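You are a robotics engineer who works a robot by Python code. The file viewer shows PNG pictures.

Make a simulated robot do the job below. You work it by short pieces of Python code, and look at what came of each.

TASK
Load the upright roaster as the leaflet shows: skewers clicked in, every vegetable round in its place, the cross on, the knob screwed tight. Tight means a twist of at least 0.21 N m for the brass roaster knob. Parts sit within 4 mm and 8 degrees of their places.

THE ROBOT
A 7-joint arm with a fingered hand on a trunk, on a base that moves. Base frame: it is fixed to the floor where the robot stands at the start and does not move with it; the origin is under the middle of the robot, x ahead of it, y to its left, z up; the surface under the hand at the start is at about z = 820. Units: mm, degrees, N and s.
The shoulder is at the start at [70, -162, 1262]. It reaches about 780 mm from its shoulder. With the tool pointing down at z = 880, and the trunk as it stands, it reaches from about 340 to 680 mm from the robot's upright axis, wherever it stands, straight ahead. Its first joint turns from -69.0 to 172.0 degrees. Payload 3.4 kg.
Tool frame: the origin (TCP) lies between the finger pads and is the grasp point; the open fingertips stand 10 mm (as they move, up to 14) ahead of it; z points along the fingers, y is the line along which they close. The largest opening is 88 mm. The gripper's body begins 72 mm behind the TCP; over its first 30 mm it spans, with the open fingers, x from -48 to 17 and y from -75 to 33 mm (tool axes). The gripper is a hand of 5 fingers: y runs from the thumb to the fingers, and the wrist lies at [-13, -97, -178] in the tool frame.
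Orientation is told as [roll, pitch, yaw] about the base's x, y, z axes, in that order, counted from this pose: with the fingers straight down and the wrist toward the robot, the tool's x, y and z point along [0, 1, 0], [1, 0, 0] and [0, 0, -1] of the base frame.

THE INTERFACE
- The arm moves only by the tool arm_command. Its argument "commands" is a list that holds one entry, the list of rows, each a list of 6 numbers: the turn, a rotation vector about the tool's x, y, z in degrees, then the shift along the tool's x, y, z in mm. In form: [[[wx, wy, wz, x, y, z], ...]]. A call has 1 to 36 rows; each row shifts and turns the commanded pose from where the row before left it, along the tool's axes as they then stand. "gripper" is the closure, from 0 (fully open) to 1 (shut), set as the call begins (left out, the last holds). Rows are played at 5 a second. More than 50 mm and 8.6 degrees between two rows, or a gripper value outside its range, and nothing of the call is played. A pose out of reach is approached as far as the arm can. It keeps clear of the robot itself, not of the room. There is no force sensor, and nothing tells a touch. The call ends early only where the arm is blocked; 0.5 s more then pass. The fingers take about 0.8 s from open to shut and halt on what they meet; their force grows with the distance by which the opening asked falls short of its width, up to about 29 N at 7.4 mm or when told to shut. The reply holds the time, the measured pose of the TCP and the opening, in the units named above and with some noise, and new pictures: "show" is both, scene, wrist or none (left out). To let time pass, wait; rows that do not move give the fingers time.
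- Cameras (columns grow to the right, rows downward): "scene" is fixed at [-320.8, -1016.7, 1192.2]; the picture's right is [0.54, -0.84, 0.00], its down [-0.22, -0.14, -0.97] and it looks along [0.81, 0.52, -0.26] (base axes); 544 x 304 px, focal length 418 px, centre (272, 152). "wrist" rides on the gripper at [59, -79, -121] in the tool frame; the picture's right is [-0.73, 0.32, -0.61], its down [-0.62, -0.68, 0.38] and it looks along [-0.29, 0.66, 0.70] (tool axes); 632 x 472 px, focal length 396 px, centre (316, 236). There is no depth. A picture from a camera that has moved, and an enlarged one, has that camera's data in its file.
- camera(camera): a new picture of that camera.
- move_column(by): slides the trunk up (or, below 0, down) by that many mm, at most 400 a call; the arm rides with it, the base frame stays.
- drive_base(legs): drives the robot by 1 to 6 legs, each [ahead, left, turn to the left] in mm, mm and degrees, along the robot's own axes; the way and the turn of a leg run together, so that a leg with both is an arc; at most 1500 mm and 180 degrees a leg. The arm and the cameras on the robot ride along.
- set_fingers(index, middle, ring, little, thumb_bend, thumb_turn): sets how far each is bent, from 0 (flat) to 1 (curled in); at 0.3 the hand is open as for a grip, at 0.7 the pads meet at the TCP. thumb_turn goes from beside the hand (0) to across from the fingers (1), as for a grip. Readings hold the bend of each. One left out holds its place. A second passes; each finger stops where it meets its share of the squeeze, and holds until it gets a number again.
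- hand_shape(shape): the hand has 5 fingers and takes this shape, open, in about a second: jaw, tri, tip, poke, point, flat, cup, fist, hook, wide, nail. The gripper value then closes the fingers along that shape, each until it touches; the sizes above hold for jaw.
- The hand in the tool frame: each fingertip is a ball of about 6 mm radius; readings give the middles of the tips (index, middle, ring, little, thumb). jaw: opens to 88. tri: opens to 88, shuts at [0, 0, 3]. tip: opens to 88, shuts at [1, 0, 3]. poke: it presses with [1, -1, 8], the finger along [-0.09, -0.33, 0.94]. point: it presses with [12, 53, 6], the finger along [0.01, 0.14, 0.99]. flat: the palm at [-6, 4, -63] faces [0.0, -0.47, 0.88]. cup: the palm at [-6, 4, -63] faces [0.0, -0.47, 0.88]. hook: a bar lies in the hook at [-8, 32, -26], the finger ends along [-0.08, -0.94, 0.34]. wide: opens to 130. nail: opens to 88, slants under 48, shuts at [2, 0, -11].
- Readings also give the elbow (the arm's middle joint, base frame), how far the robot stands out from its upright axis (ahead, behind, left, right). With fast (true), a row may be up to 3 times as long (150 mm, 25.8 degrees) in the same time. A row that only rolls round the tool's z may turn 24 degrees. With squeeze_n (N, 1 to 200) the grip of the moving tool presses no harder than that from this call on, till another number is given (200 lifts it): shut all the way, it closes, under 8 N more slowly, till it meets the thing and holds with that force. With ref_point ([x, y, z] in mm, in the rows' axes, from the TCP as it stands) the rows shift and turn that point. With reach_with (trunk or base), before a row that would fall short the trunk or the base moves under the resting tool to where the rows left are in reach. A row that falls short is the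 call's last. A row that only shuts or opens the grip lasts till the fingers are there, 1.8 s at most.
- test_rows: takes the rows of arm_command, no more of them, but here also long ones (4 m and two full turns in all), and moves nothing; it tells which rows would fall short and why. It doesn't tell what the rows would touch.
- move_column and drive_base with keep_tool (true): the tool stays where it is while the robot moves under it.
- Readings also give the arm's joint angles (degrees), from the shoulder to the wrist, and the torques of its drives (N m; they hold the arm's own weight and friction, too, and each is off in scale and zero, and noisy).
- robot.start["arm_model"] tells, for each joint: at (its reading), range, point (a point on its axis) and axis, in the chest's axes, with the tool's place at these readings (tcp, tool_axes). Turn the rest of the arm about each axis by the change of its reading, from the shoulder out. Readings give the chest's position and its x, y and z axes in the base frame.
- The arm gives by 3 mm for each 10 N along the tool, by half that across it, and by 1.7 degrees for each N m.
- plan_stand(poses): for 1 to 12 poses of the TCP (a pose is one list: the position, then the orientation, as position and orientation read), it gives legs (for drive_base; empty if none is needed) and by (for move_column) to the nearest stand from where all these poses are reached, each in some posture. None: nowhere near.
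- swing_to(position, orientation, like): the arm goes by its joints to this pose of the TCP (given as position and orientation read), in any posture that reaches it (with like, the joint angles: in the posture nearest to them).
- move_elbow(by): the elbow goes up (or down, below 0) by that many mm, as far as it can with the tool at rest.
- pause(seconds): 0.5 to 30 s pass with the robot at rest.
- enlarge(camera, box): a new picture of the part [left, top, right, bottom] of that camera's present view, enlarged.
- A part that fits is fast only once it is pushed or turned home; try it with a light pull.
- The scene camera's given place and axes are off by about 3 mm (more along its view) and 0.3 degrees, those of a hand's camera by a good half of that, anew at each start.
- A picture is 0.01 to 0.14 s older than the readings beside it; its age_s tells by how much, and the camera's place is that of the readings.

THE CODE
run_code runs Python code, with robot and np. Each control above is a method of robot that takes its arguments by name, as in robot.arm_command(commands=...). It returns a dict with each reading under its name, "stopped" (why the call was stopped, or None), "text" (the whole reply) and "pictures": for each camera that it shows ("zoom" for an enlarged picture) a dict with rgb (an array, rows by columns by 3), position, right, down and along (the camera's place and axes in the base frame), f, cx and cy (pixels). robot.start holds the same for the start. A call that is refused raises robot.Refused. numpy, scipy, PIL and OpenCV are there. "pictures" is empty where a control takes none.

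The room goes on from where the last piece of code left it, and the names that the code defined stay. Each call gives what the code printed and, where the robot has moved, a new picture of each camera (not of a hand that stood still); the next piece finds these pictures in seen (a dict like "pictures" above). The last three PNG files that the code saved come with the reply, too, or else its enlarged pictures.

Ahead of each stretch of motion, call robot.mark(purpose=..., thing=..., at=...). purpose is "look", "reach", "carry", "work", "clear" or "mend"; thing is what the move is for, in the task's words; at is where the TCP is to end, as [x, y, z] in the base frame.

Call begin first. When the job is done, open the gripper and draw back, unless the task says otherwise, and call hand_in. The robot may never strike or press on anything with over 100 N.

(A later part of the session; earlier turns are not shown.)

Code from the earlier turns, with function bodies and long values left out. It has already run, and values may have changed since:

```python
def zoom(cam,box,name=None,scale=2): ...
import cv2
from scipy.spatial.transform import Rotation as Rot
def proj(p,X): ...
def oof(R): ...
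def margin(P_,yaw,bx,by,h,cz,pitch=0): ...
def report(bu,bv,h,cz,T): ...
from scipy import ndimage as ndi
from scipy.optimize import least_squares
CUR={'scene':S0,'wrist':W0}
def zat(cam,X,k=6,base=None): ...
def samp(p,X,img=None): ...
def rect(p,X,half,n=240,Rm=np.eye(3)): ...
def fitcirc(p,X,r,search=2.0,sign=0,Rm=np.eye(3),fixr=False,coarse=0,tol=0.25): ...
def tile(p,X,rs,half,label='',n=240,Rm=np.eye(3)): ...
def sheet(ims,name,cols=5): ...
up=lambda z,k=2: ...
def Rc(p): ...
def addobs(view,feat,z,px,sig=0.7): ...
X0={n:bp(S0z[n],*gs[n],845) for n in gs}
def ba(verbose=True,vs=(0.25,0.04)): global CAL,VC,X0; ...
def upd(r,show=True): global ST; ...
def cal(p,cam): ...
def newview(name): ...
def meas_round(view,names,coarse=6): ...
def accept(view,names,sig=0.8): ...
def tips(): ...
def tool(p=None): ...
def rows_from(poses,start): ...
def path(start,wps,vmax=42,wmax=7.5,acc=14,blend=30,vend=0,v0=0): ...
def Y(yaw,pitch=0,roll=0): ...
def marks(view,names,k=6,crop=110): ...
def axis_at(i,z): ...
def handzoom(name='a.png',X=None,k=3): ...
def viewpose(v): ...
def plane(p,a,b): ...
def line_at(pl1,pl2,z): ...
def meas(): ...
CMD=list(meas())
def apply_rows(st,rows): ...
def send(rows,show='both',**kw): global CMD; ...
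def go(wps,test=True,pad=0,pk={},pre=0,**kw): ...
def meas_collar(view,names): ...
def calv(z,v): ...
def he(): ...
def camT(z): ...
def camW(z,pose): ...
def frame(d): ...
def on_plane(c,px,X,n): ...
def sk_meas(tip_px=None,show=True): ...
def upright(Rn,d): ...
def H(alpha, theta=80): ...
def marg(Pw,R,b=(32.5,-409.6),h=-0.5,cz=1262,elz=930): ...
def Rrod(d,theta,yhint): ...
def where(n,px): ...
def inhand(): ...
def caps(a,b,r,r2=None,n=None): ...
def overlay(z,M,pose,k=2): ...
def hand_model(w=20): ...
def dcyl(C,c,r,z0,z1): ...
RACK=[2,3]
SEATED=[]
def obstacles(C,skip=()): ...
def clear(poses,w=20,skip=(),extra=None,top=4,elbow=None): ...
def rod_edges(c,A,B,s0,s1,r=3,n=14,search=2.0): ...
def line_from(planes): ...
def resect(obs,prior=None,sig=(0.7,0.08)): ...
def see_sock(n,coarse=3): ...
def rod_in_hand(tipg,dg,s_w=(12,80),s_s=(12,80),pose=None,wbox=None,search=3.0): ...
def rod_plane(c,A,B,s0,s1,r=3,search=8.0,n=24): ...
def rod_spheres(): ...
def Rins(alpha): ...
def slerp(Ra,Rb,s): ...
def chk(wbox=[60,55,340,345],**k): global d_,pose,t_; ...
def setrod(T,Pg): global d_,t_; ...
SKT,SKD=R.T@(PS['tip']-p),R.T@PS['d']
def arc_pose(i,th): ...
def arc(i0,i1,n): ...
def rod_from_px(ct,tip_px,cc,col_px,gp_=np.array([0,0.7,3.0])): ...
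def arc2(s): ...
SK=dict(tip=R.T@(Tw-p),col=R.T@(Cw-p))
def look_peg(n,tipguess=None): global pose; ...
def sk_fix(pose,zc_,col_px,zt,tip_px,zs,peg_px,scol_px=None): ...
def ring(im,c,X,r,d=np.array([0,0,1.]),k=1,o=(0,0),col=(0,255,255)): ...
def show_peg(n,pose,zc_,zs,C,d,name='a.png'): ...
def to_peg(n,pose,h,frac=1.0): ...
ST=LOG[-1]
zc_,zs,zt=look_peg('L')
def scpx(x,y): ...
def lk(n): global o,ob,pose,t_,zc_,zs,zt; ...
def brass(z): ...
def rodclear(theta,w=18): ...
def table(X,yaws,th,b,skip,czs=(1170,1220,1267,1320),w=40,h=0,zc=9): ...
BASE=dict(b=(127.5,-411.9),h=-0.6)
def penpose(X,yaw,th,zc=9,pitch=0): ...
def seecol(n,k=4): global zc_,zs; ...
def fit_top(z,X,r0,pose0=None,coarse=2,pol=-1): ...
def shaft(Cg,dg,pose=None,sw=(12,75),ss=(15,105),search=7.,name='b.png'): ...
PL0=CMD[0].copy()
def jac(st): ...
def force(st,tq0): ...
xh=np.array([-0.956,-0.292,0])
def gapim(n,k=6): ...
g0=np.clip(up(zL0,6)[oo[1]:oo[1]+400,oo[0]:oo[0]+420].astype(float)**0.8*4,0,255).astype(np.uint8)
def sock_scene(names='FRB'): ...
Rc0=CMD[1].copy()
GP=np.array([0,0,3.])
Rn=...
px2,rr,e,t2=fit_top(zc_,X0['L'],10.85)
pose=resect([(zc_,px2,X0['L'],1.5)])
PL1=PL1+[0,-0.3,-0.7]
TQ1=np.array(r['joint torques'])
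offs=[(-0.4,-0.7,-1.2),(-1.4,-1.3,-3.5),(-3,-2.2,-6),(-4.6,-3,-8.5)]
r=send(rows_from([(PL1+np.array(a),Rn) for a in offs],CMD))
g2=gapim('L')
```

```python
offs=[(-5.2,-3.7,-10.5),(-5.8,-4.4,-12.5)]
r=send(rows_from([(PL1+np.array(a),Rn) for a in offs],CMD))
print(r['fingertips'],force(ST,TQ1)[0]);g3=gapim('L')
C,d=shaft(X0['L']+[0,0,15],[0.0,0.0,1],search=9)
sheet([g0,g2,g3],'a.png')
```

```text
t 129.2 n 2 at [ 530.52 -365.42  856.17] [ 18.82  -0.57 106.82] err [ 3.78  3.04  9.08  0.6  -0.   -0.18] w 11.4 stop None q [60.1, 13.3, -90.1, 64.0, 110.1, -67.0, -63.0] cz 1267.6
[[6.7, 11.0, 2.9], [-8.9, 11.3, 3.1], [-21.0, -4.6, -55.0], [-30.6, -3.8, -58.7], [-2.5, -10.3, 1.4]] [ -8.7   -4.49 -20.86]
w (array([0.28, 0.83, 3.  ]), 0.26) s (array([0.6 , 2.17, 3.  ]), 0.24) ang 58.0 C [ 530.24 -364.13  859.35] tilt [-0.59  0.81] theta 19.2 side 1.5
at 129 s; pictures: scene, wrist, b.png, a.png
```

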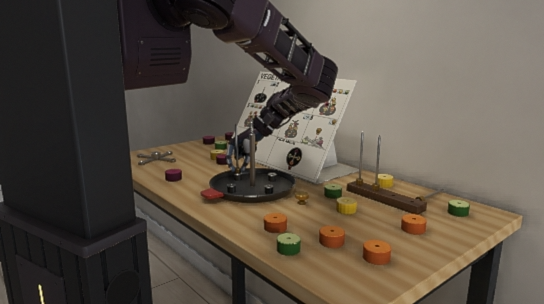

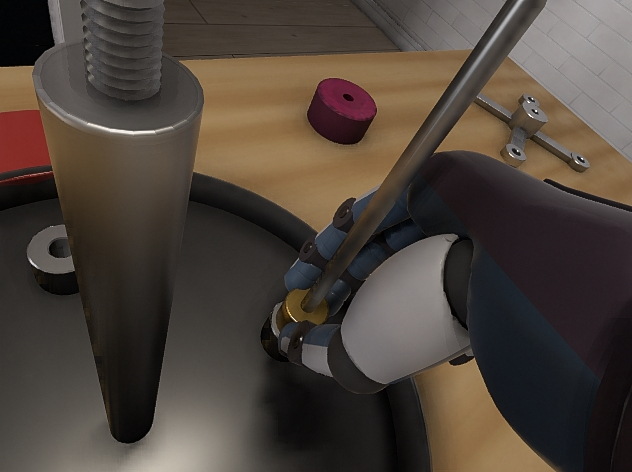

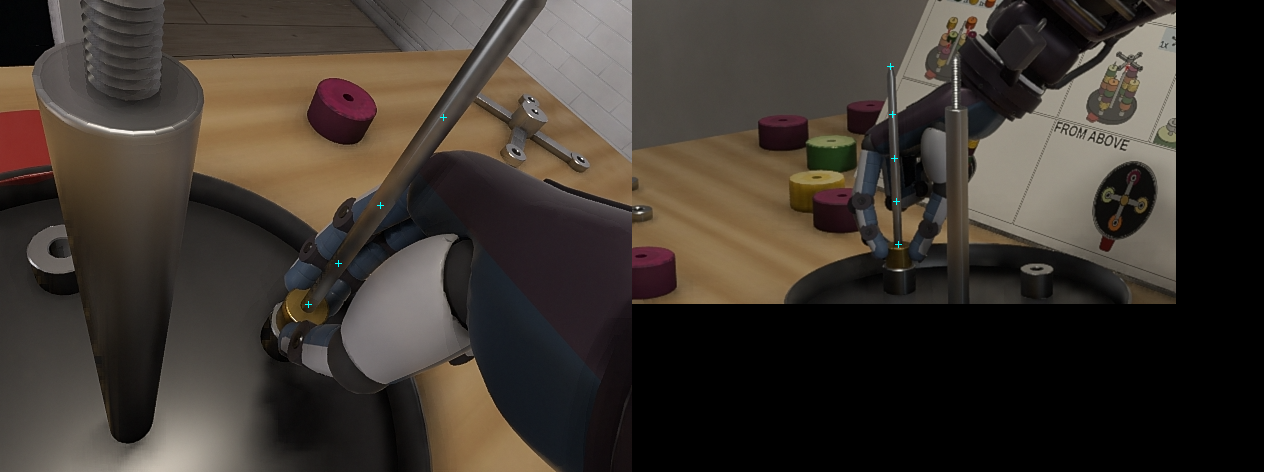

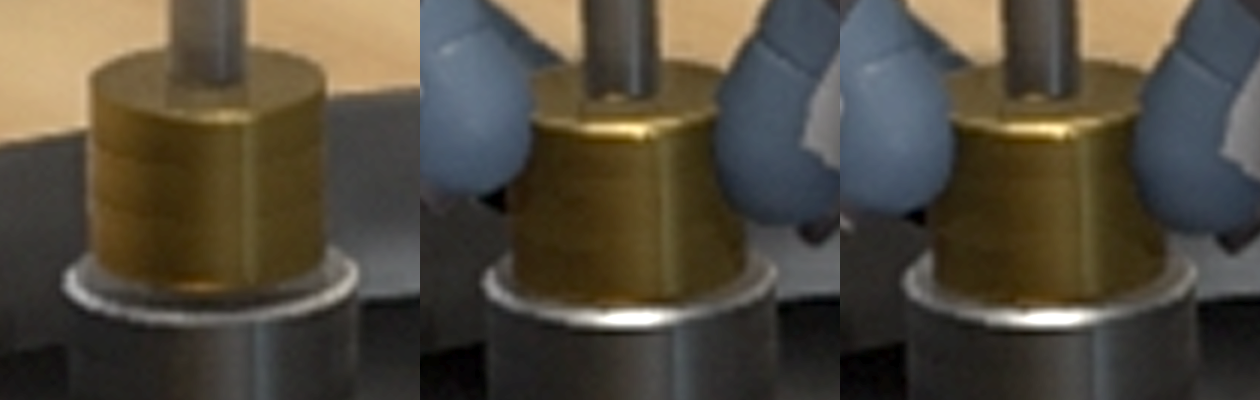

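```python
offs=[(-4.2,-3,-9),(-2,-1.6,-4.5),(-0.4,-0.5,-1),(0.5,0.3,1.5)]
r=send(rows_from([(PL1+np.array(a),Rn) for a in offs],CMD))
print(r['fingertips'],force(ST,TQ1)[0]);g4=gapim('L')
C,d=shaft(X0['L']+[0,0,15],[0.0,0.0,1],search=9)
sheet([g0,g3,g4],'a.png')
```

```text
t 130.5 n 4 at [ 531.24 -364.9   857.5 ] [ 19.24   0.03 107.11] err [-1.8  -1.14 -3.58 -0.1   0.22  0.11] w 10.8 stop None q [60.4, 12.8, -89.9, 63.4, 109.9, -67.9, -62.5] cz 1266.3
[[6.4, 12.5, 3.0], [-8.1, 11.3, 3.6], [-21.0, -4.6, -55.0], [-30.6, -3.8, -58.7], [-1.1, -10.7, 2.2]] [3.01 0.61 6.71]
w (array([0.26, 0.4 , 3.  ]), 0.26) s (array([ 0.14, -0.  ,  3.09]), 0.25) ang 59.0 C [ 530.21 -364.38  859.36] tilt [-0.11 -0.19] theta 19.4 side -0.2
at 131 s; pictures: scene, wrist, b.png, a.png
```

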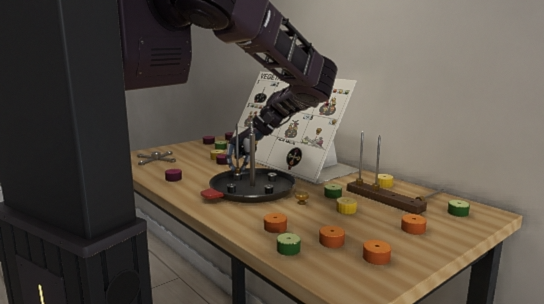

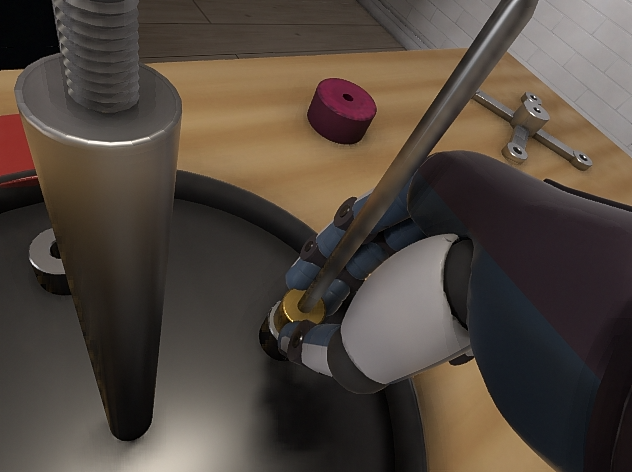

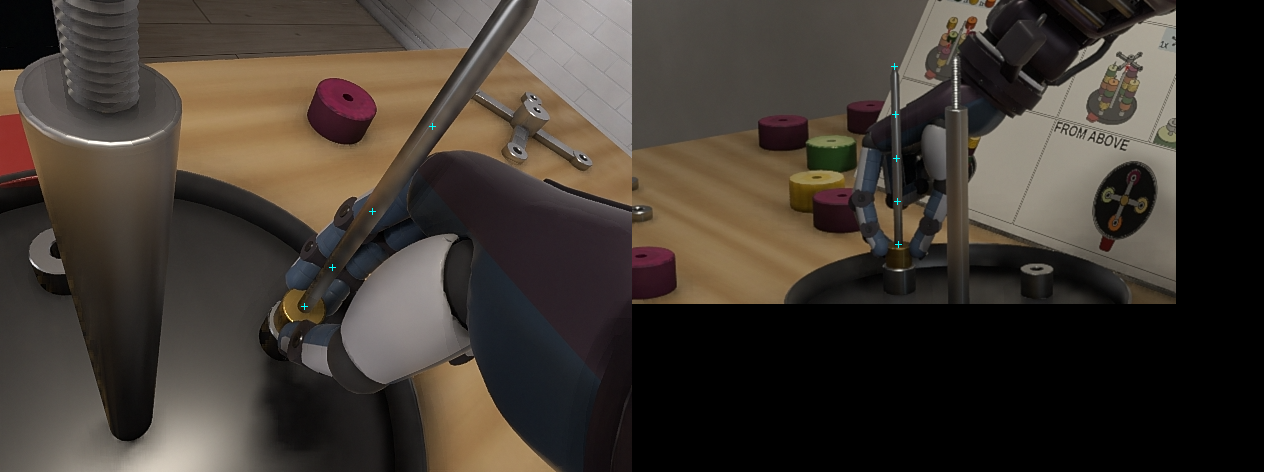

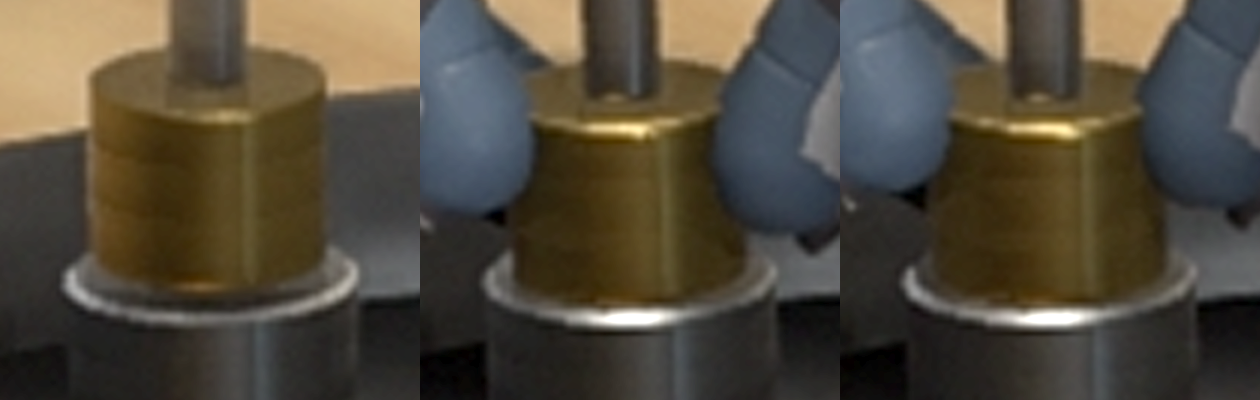

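```python
b1=BASE['b'];RACK[:]=[]
for n in 'FRB':
    SEATED[:]=[k for k in 'FLBR' if k!=n];print(n)
    for th in(85,75):
      for al in(20,40,60,75,90,110):
        R=H(al,th);P=X0[n]+[0,0,8+15+25]-R@[2,0,-9]
        ms=[marg(P,R,b=b1,h=0,cz=cz) for cz in(1120,1170,1220,1267,1320)];bi=int(np.argmax([m[0] for m in ms]))
        c=clear([(P,R)],16,top=2,elbow=ms[bi][2])
        print('  ',th,al,[round(m[0]) for m in ms],[(k,v[0]) for k,v in c])
SEATED[:]=['L'];RACK[:]=[2,3]
```

```text
F
   85 20 [-50, -50, -6, 2, 14] [('rim', 8.8), ('handle', 13.1)]
   85 40 [-50, -34, 3, 21, 26] [('rim', 9.6), ('sockF', 17.0)]
   85 60 [-11, -2, 26, 36, 36] [('rim', 10.4), ('sockF', 17.0)]
   85 75 [5, 10, 27, 38, 42] [('rim', 11.0), ('sockF', 17.0)]
   85 90 [9, 19, 30, 42, 41] [('oa', 5.4), ('rim', 12.1)]
   85 110 [19, 28, 39, 36, 31] [('skR', 5.6), ('post', 11.9)]
   75 20 [-50, -50, 11, 0, -3] [('rim', 17.4), ('handle', 21.5)]
   75 40 [-50, -34, 21, 2, 12] [('rim', 20.1), ('sockF', 24.6)]
   75 60 [-99, 8, 19, 30, 38] [('rim', 22.6), ('sockF', 24.6)]
   75 75 [-1, 9, 20, 31, 45] [('post', 22.8), ('rim', 24.5)]
   75 90 [3, 13, 24, 35, 48] [('post', 17.7), ('skR', 18.1)]
   75 110 [14, 22, 32, 43, 41] [('skR', 7.3), ('post', 11.8)]
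R
   85 20 [-50, -36, -5, 7, 20] [('rim', 8.3), ('sockR', 17.0)]
   85 40 [-14, -4, 26, 26, 35] [('rim', 8.1), ('sockR', 17.0)]
   85 60 [6, 13, 28, 39, 43] [('oa', 5.0), ('rim', 8.1)]
   85 75 [11, 21, 32, 43, 38] [('oa', 5.3), ('rim', 8.2)]
   85 90 [18, 28, 38, 39, 33] [('rim', 8.4), ('knob', 8.8)]
   85 110 [23, 33, 30, 26, 20] [('rim', 8.8), ('knob', 9.4)]
   75 20 [-50, -36, 17, 3, -1] [('rim', 15.2), ('sockR', 24.6)]
   75 40 [-17, 8, 20, 27, 26] [('rim', 14.4), ('sockR', 24.6)]
   75 60 [0, 10, 21, 32, 46] [('rim', 14.3), ('knob', 22.3)]
   75 75 [5, 15, 25, 36, 45] [('rim', 14.7), ('knob', 19.6)]
   75 90 [13, 22, 32, 42, 43] [('rim', 15.5), ('knob', 20.5)]
   75 110 [26, 34, 37, 34, 29] [('rim', 17.4), ('knob', 22.8)]
B
   85 20 [-42, -27, -7, 0, 12] [('skF', -13.4), ('post', -9.8)]
   85 40 [-11, -2, 2, 22, 26] [('skR', -7.3), ('rim', 8.9)]
   85 60 [10, 14, 37, 46, 42] [('skR', -6.7), ('rim', 10.1)]
   85 75 [22, 31, 42, 54, 44] [('knob', 9.7), ('rim', 10.6)]
   85 90 [31, 40, 49, 42, 35] [('knob', 6.9), ('rim', 8.9)]
   85 110 [24, 32, 31, 26, 17] [('gm', 6.4), ('rim', 8.3)]
   75 20 [-40, -28, -8, 9, -1] [('skF', -15.8), ('post', -10.0)]
   75 40 [-11, 4, 15, 25, 21] [('skR', -9.8), ('post', 9.5)]
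   75 60 [9, 17, 31, 41, 44] [('skR', -7.3), ('post', 24.0)]
   75 75 [18, 26, 36, 46, 56] [('skR', 13.5), ('rim', 19.9)]
   75 90 [26, 34, 44, 54, 44] [('rim', 17.2), ('sockB', 24.6)]
   75 110 [41, 42, 37, 35, 27] [('rim', 15.2), ('sockB', 24.6)]
at 131 s; pictures: none, as the robot has not moved
```

```python
def penR(yaw,th=18,side=3.3):
    for s in(1,-1):
        R=Y(yaw,s*side,th)
        if (R.T@[0,0,1])[1]*side>=0:return R
GPT=np.array([0.2,0,3.3])
def seg_check(ps,w,**k):
    ms=[marg(p,R,cz=ST['chest position'][2],**BASE) for p,R in ps[::2]]
    print('n',len(ps),'margin',[round(m[0]) for m in ms]);print(clear(ps,w,**k))
SEATED[:]=['L'];RACK[:]=[2,3]
OFF=np.array([1.0,0.3,0.6])
Rk=penR(0);Pk=X0['kc2']+[0,0,-5.0]-Rk@GPT;print(X0['kc2'],Pk,oof(Rk),Rk.T@[0,0,1])
xk=Rk[:,0]*[1,1,0];xk/=np.linalg.norm(xk)
wps=[(PL1+[3,1,10],Rn,None,5),(PL1+[12,4,150],Y(100,0,19),None,40),(Pk-xk*25+[0,0,165],Rk,None,60),(Pk-xk*10+[0,0,40]+OFF,Rk,None,20),(Pk+OFF,Rk,16)]
ps=path(CMD,wps);seg_check(ps,36,top=6)
print(robot.test_rows(commands=[rows_from(ps,CMD)])['text'])
```

```text
[ 618.02 -718.26  854.95] [ 617.84 -719.47  853.03] [18.  -3.3  0. ] [ 0.31  0.06 -0.95]
n 24 margin [26, 27, 27, 33, 37, 40, 38, 39, 40, 45, 53, 58]
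[('rackbar', (5.5, 23, (0, -24, 2))), ('rack2', (6.9, 23, (1, 3, -74))), ('skL', (11.0, 0, (0, -24, 2))), ('sockL', (17.6, 0, (-7, 24, 3))), ('post', (18.0, 0, (62, -85, -128))), ('rim', (21.5, 0, (-7, 24, 3)))]
every row is in reach
fingertips at the last pose, as now bent (base frame): [[631.0, -711.0, 853.0], [631.0, -725.0, 847.0], [613.0, -756.0, 899.0], [613.0, -767.0, 899.0], [608.0, -719.0, 850.0]]
at 131 s; pictures: scene, wrist
```

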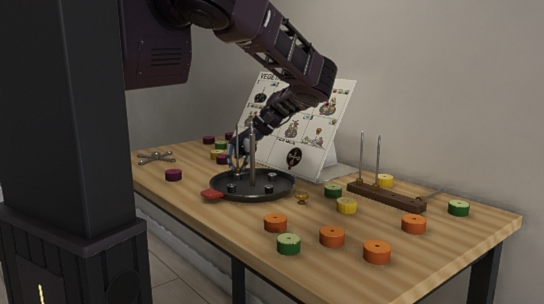

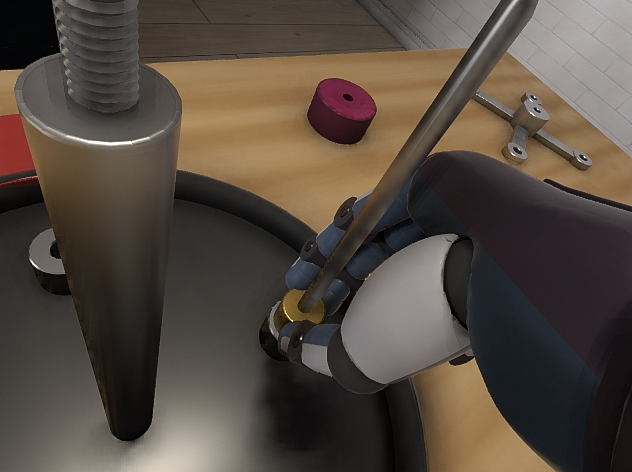

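```python
robot.mark(purpose='clear',thing='skewer',at=PL1.round().tolist())
r=send([[0]*6],gripper=0.6,show='none') if False else send([[0]*6]*1,gripper=0.6)
print(r['fingertips'])
robot.mark(purpose='reach',thing='skewer',at=Pk.round().tolist())
r=go(wps)
def seek(X,k=4):
    global zc_,zs
    zc_=zat('wrist',X,k,cal(CUR['wrist'],'wrist'));zs=zat('scene',X,6)
    o=(proj(cal(zs,'scene'),X)*3-[300,236]).astype(int).clip(0)
    b=up(zs,3)[o[1]:o[1]+472,o[0]:o[0]+600].copy()
    sheet([zc_['rgb'],np.clip(b.astype(float)**0.8*3.6,0,255).astype(np.uint8)],'a.png')
if r:seek(X0['kc2']-[0,0,5])
```

```text
t 132.1 n 1 at [ 532.55 -363.97  861.85] [ 19.25  -0.06 107.15] err [-0.49 -0.21  0.77 -0.01  0.25  0.15] w 35.9 stop None q [60.6, 12.7, -89.8, 63.6, 110.0, -68.0, -62.2] cz 1266.5
[[6.5, 22.9, 4.5], [-7.2, 23.9, 3.2], [-20.4, -4.5, -47.1], [-31.1, -6.3, -53.5], [0.4, -25.0, 2.3]]
t 137.3 n 24 at [ 618.71 -717.88  853.62] [18.18 -3.11  0.09] err [-0.12  1.29 -0.01  0.18  0.19  0.1 ] w 35.9 stop None q [52.7, 65.6, -91.2, 85.7, 63.6, -11.0, 40.5] cz 1266.5
at 137 s; pictures: scene, wrist, a.png
```

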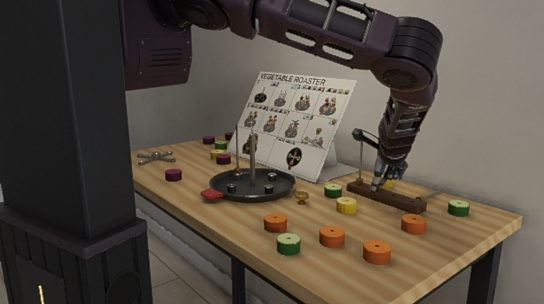

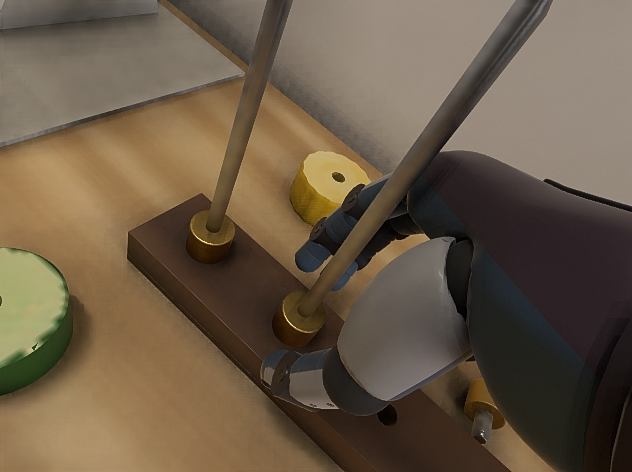

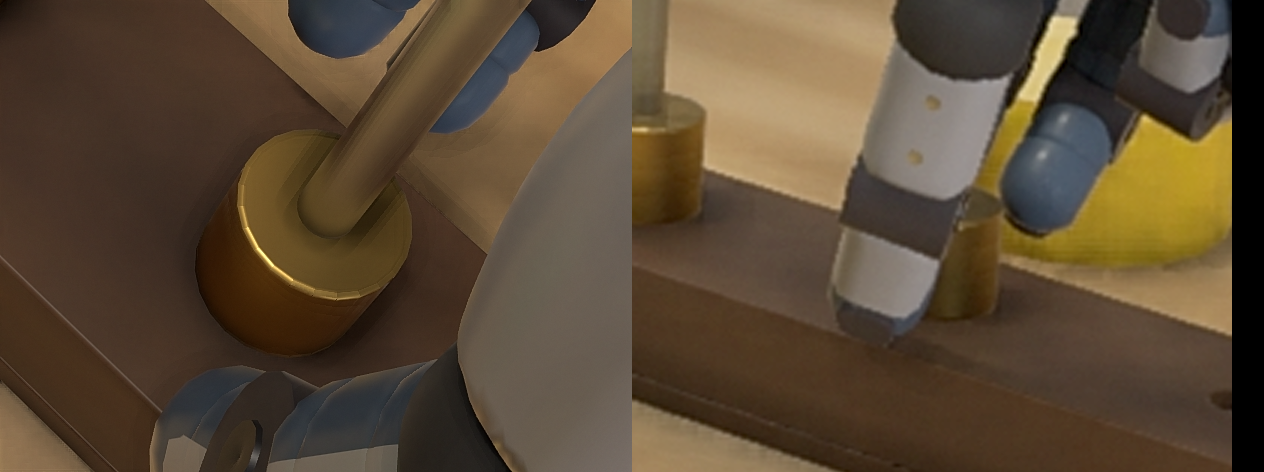

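```python
def collar_in_tool(X,z,coarse=3):
    px,rr,e,t=fit_top(z,X,8.7,coarse=coarse);ps_=resect([(z,px,X,1.5)])
    g=ps_[1].T@(X-[0,0,5]-ps_[0]);print('r',round(rr,2),round(e,2),'grip point in tool',g,'cmd-true',CMD[0]-ps_[0]);return g,ps_,t
g,pose,t1=collar_in_tool(X0['kc2'],zc_)
sheet([t1],'b.png')
zf1=zoom('wrist',[430,365,536,445]);FALLV=[(zf1,pose)]
```

```text
resect [-0.03 -0.54  0.05  0.    0.    0.  ] res [0.13 0.07]
r 9.02 0.07 grip point in tool [-0.99 -0.87  3.54] cmd-true [ 0.15 -0.75 -0.04]
at 137 s; pictures: b.png
```

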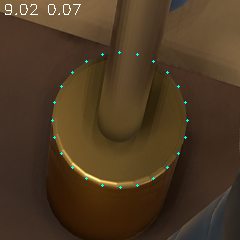

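```python
dd=g-GPT
r=send([[0,0,0,*dd]]+[[0]*6]*6,gripper=1.0,squeeze_n=14)
print(r['fingertips']);seek(X0['kc2']-[0,0,5])
def shaftw(dg_t=None,Cg_t=None,pose=None,sw=(12,75),search=7.):
    pose=pose or meas();p,R=pose
    A=p+R@(SKC if Cg_t is None else Cg_t);B=A+122*(R@(SKD if dg_t is None else dg_t))
    a=rod_plane(camW(CUR['wrist'],pose),A,B,*sw,search=search);return a
SKD=Rk.T@[0,0,1];SKC=GPT+5*SKD
print(shaftw()[1:])
```

```text
t 139.2 n 7 at [ 618.89 -720.19  852.65] [18.12 -3.16  0.1 ] err [ 0.89  0.04 -0.33  0.12  0.14  0.11] w 10.7 stop None q [52.6, 65.6, -91.4, 85.5, 63.8, -10.6, 40.3] cz 1266.5
[[7.0, 10.5, 3.7], [-7.4, 8.7, 2.6], [-21.2, -6.0, -50.5], [-30.5, -6.2, -54.7], [-1.4, -12.9, 3.1]]
(array([-0.4 , -1.23,  3.09]), 0.33)
at 139 s; pictures: scene, wrist, a.png
```

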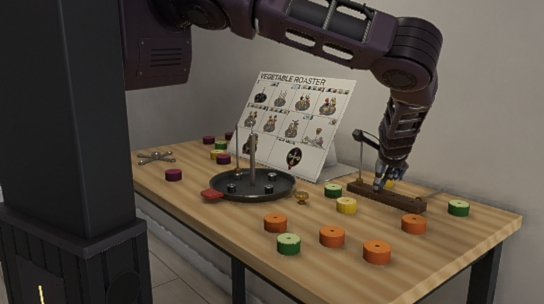

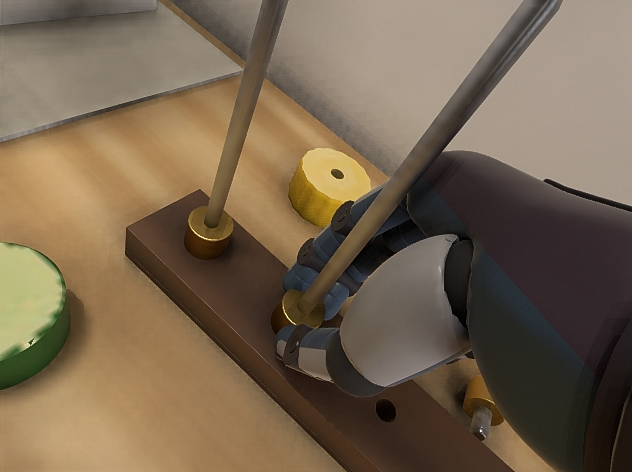

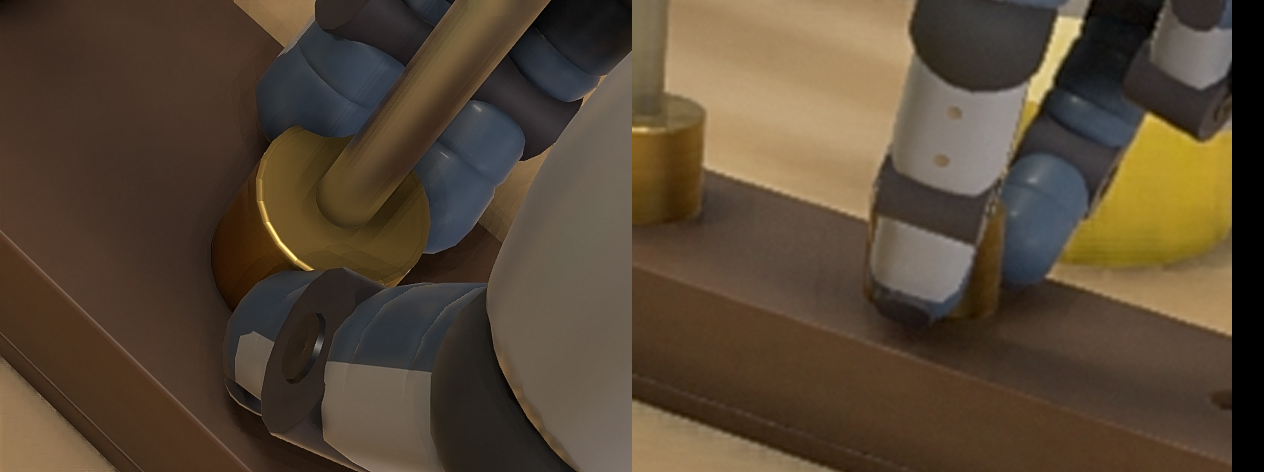

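```python
Rf=penR(0);Pf=X0['F']+[0,0,13+8+10]-Rf@GPT
robot.mark(purpose='carry',thing='skewer',at=Pf.round().tolist())
r=go([(CMD[0]+[0,0,9],CMD[1],4)])
print(r['fingertips']);print(shaftw()[1:]);seek(X0['kc2']+[0,0,3])
```

```text
t 140.4 n 3 at [ 618.75 -720.28  860.87] [18.1  -3.11  0.07] err [ 0.75 -0.05 -1.11  0.1   0.19  0.07] w 8.0 stop None q [53.3, 66.8, -90.9, 87.2, 63.7, -11.9, 40.5] cz 1266.5
[[8.0, 8.8, 3.7], [-5.9, 9.0, 2.3], [-20.8, -5.4, -53.3], [-30.9, -4.9, -58.3], [-1.4, -12.9, 3.1]]
(array([-0.75, -4.54,  3.18]), 0.34)
at 140 s; pictures: scene, wrist, a.png
```

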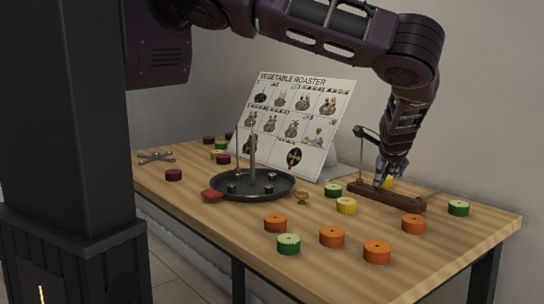

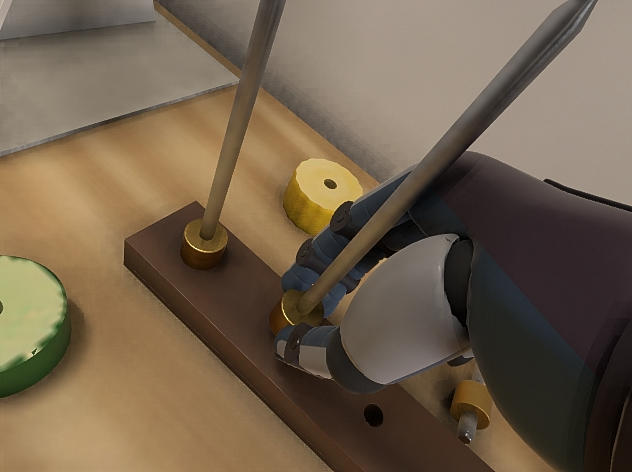

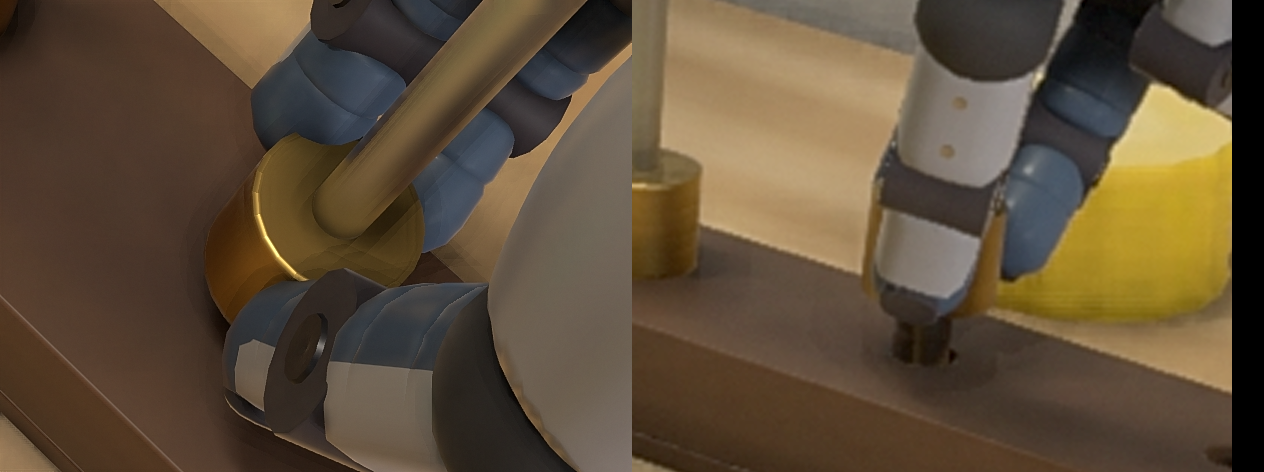

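```python
RACK[:]=[3]
def skmodel(col,d): return np.array(caps(col-28*d,col-14*d,4)+caps(col-10*d,col-5*d,9)+caps(col,col+122*d,3))
Rf=penR(-10,13,2.5);SKD=Rf.T@[0,0,1];SKC=GPT+5*SKD
Pf=X0['F']+[0,0,28+7]-Rf@SKC
wps=[(CMD[0]+[0,0,30],CMD[1],14,12),(np.array([470,-590,905.]),penR(-5,14,2.5),None,70),(Pf+[0,-25,14],Rf,None,20),(Pf+OFF,Rf,14)]
ps=path(CMD,wps,acc=11);seg_check(ps[2:],12,top=6,extra=skmodel(SKC,SKD))
r=go(wps,pk=dict(acc=11))
if r:
    print(r['fingertips']);seek(X0['F']+[0,0,14])
```

```text
n 12 margin [48, 30, 12, 4, 7, 8]
[('sockF', (3.2, 11, (-4, -1, 25))), ('rack3', (18.3, 1, (8, 30, -26))), ('post', (19.9, 9, (8, 30, -26))), ('floor', (21.0, 11, (-4, -1, 25))), ('rackbar', (22.8, 0, (-4, -1, 25))), ('rim', (26.4, 6, (-4, -1, 25)))]
t 145.1 n 14 at [ 447.91 -408.96  878.67] [12.99 -2.66 -9.72] err [-0.36 -0.72  0.54 -0.04 -0.15  0.28] w 8.3 stop None q [-14.6, 7.1, -38.8, 130.1, -24.3, -77.9, 48.3] cz 1267.8
[[5.9, 9.5, 3.8], [-6.7, 6.7, 2.5], [-21.0, -3.8, -54.9], [-31.0, -3.7, -58.9], [-0.4, -13.9, 1.7]]
at 145 s; pictures: scene, wrist, a.png
```

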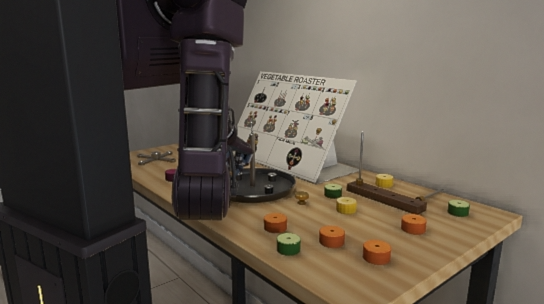

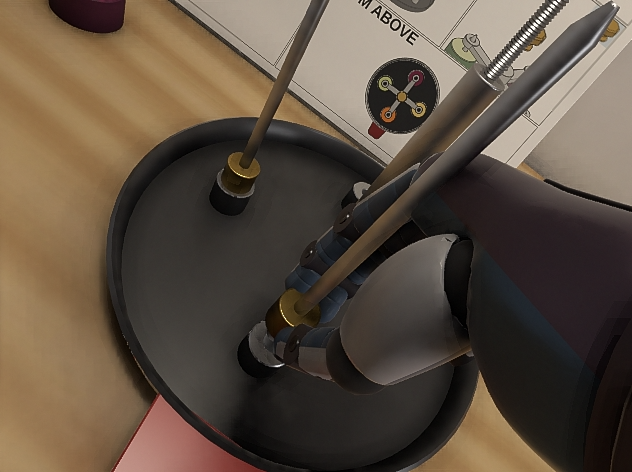

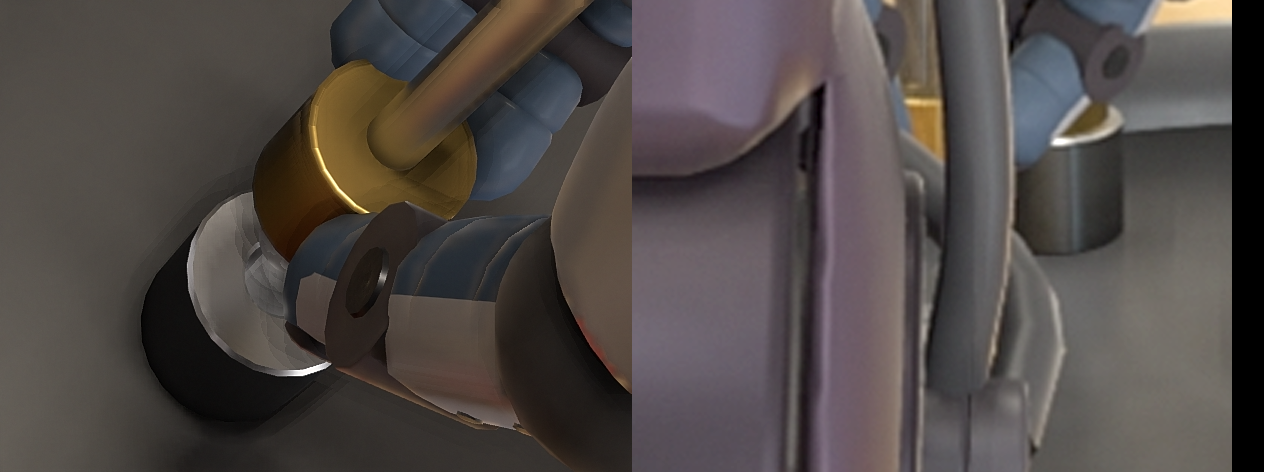

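```python
print(ST['elbow'])
def sk_wrist(col_t,d_t,r0=3.0,show='b.png',tip_px=None):
    """held skewer in the tool frame from the hand camera: shaft edges, collar rim"""
    base=camT(CUR['wrist']);I=(np.zeros(3),np.eye(3))
    zs_=[zat('wrist',col_t+d_t*s,k,base) for s,k in((5,5),(40,5),(72,4),(105,3))]
    cs=[camT(z) for z in zs_ if z is not None];imgs=[cv2.GaussianBlur(c['rgb'].astype(np.float32),(0,0),1.0) for c in cs]
    C,d=np.array(col_t,float),np.array(d_t,float)
    def inview(c,X):
        u,v=proj(c,X);return 8<u<c['rgb'].shape[1]-8 and 8<v<c['rgb'].shape[0]-8
    def edge(c,img,X,e,srch):
        t=np.linspace(-srch,srch,81);Iv=samp(c,X+t[:,None]*e,img);g=ndi.gaussian_filter1d(np.linalg.norm(np.gradient(np.log(Iv+25),axis=0),axis=1),1.2)
        j=g.argmax();return X+t[j]*e,g[j]*80/(2*srch)
    # start from the plane found in the whole picture
    (nn,k0),ab,_=rod_plane(base,C,C+122*d,10,100,search=7)
    P1=C+10*d;P2=C+100*d;P1=P1-nn*(nn@P1-k0);P2=P2-nn*(nn@P2-k0);d=(P2-P1)/np.linalg.norm(P2-P1);C=P1-10*d
    for it,srch in enumerate((1.0,0.7,0.5,0.4)):
        E=[];K=[]
        for c,img in zip(cs,imgs):
            o_=c['position']
            for s in np.arange(8,111,1.5):
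                X=C+s*d;e=np.cross(d,X-o_);e/=np.linalg.norm(e)
                for sg in(1,-1):
                    if inview(c,X+sg*4*e):
                        Q,g=edge(c,img,X+sg*r0*e,sg*e,srch);v=(Q-o_)/np.linalg.norm(Q-o_);E.append((o_,v,min(g,1.0),c,Q))
        c,img=cs[0],imgs[0];Fm=frame(d);vd=c['position']-C;vd-=d*(vd@d);vd/=np.linalg.norm(vd);w2=np.cross(d,vd)
        for a in np.radians(np.arange(-170,171,6)):
            e=np.cos(a)*vd+np.sin(a)*w2;Q,g=edge(c,img,C+8.7*e,e,srch+0.3);K.append((c['position'],(Q-c['position'])/np.linalg.norm(Q-c['position']),min(g,1.0),c,Q))
        O=np.array([e[0] for e in E]);V_=np.array([e[1] for e in E]);W=np.array([e[2] for e in E]);O2=np.array([e[0] for e in K]);V2=np.array([e[1] for e in K]);W2=np.array([e[2] for e in K])
        F0=frame(d)
        def f(x):
            dd=d+F0[:,0]*x[3]+F0[:,1]*x[4];dd/=np.linalg.norm(dd);n_=np.cross(V_,dd);n_/=np.linalg.norm(n_,axis=1)[:,None]
            r1=(np.abs(((x[:3]-O)*n_).sum(1))-r0)*W
            t=((x[:3]-O2)@dd)/(V2@dd);r2=(np.linalg.norm(O2+V2*t[:,None]-x[:3],axis=1)-8.7)*W2*0.5
            return np.r_[r1,r2]
        so=least_squares(f,np.r_[C,0,0],loss='cauchy',f_scale=0.04,x_scale=[1,1,1,.01,.01]);x=so.x
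        C=x[:3];d=d+F0[:,0]*x[3]+F0[:,1]*x[4];d/=np.linalg.norm(d)
    ims=[]
    for c in cs:
        im=c['rgb'].copy()
        for e in E+K:
            if e[3] is c:cv2.circle(im,tuple(int(round(v)) for v in proj(c,e[4])),1,(255,0,0),-1)
        ring(im,c,C,8.7,d);ring(im,c,C-15*d,8.7,d,col=(255,0,255));ring(im,c,C+122*d,1.3,d);ring(im,c,C+114*d,3,d);ims.append(im)
    sheet(ims,show,2)
    print('col',C,'d',d,'theta %.1f side %.1f'%(np.degrees(np.arctan2(d[0],-d[2])),np.degrees(np.arcsin(d[1]))),'at grip',C-5*d,'med',np.median(np.abs(so.fun)).round(3))
    return C,d
Ct,dt=sk_wrist(SKC,SKD)
```

```text
[139.3, -593.8, 960.9]
col [ 3.1  -1.44 -2.8 ] d [ 0.21  0.07 -0.98] theta 11.9 side 4.1 at grip [ 2.07 -1.8   2.08] med 0.026
at 145 s; pictures: b.png
```

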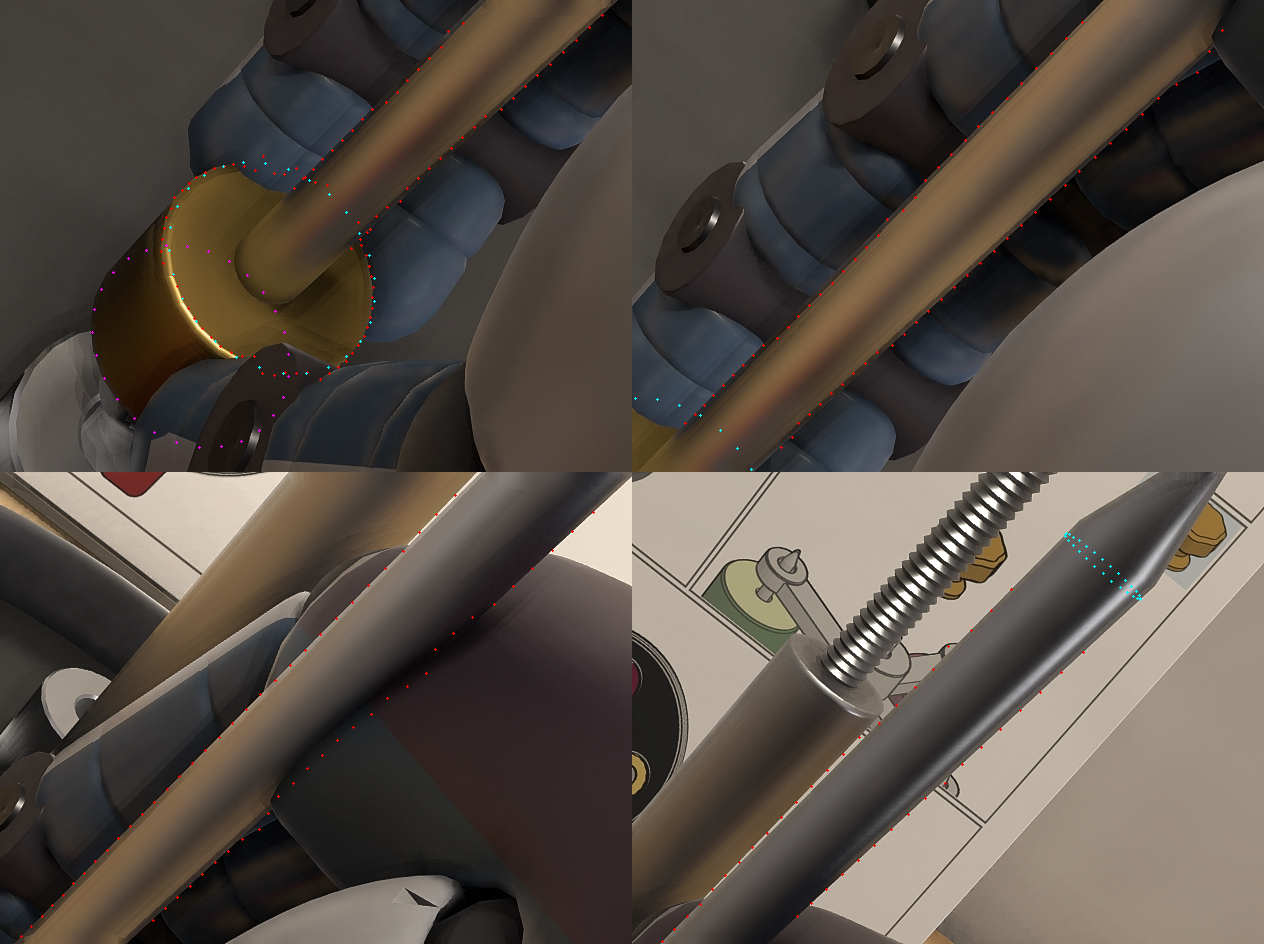

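```python
ztip=zoom('wrist',[526,0,632,79]);ct=camT(ztip)
im=ztip['rgb'].copy();ring(im,ct,Ct+122*dt,1.3,dt);ring(im,ct,Ct+114*dt,3,dt)
obF,tF=see_sock('F');obL,tL=see_sock('L')
pose=resect([obF,obL]);sheet([im,np.vstack([tF,tL])],'a.png')
p,R=pose;print('peg-F',p+R@(Ct-28*dt)-X0['F'],'tilt',np.degrees((R@dt)[:2]))
```

```text
resect [ 0.24  1.   -0.11  0.01 -0.01 -0.01] res [-0.33 -0.1   0.16 -0.03]
peg-F [-1.2   2.95  9.57] tilt [ 1.25 -1.33]
at 145 s; pictures: a.png
```

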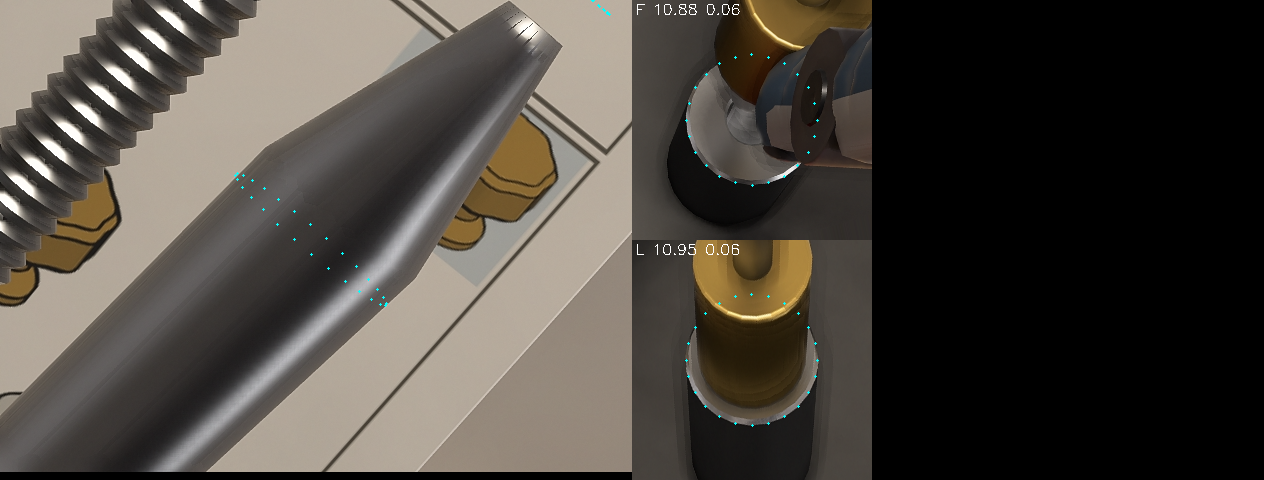

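```python
camt=camT(CUR['wrist'])['position']
def setSK(Ct,dt,sc=1.01):
    c=camt+(Ct-camt)*sc;SK.update(col=c,d=dt,tip=c+122*dt,peg=c-28*dt)
setSK(Ct,dt);print('peg-F',p+R@SK['peg']-X0['F'])
P1,R1=to_peg('F',pose,3.0);P2,_=to_peg('F',pose,-11.5)
print(P1,oof(R1));print(robot.test_rows(commands=[rows_from([(P1,R1),(P2,R1)],CMD)])['text'])
TQ1=np.array(ST['joint torques'])
ps=[((CMD[0]*0.35+P1*0.65)*[1,1,0]+[0,0,CMD[0][2]*0.6+P1[2]*0.4],slerp(CMD[1],R1,0.65)),(P1,R1)]+[(P1+(P2-P1)*k,R1) for k in(0.15,0.35,0.6,0.85,1)]
r=send(rows_from(ps,CMD));print(r['fingertips'],force(ST,TQ1)[0])
Ct,dt=sk_wrist(SK['col'],SK['d']);setSK(Ct,dt)
obL,tL=see_sock('L');pose=resect([obL]);p,R=pose
print('col-F',p+R@SK['col']-X0['F'],'tilt',np.degrees((R@dt)[:2]));seek(X0['F']+[0,0,7])
```

```text
peg-F [-0.41  2.53  8.32]
[ 448.12 -410.17  872.88] [11.91 -3.96 -9.94]
every row is in reach
fingertips at the last pose, as now bent (base frame): [[459.0, -406.0, 856.0], [454.0, -418.0, 854.0], [435.0, -441.0, 907.0], [433.0, -451.0, 909.0], [434.0, -409.0, 855.0]]
t 146.9 n 7 at [ 448.9  -410.92  858.02] [11.79 -3.83 -9.58] err [ 0.78 -0.75 -0.36 -0.09  0.15  0.35] w 8.3 stop None q [-15.6, 7.8, -39.0, 126.3, -26.6, -73.2, 50.2] cz 1267.8
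[[5.9, 9.5, 3.8], [-6.7, 6.7, 2.5], [-21.0, -3.8, -54.9], [-31.0, -3.7, -58.9], [-0.4, -13.9, 1.7]] [-0.17 -0.05 -0.22]
col [ 3.49 -1.96 -3.51] d [ 0.2   0.09 -0.98] theta 11.5 side 5.0 at grip [ 2.5  -2.4   1.38] med 0.03
resect [ 0.5   0.55  0.59  0.01 -0.01  0.  ] res [-0.04 -0.28]
col-F [ 0.88 -0.14 17.04] tilt [ 1.12 -0.48]
at 147 s; pictures: scene, wrist, b.png, a.png
```

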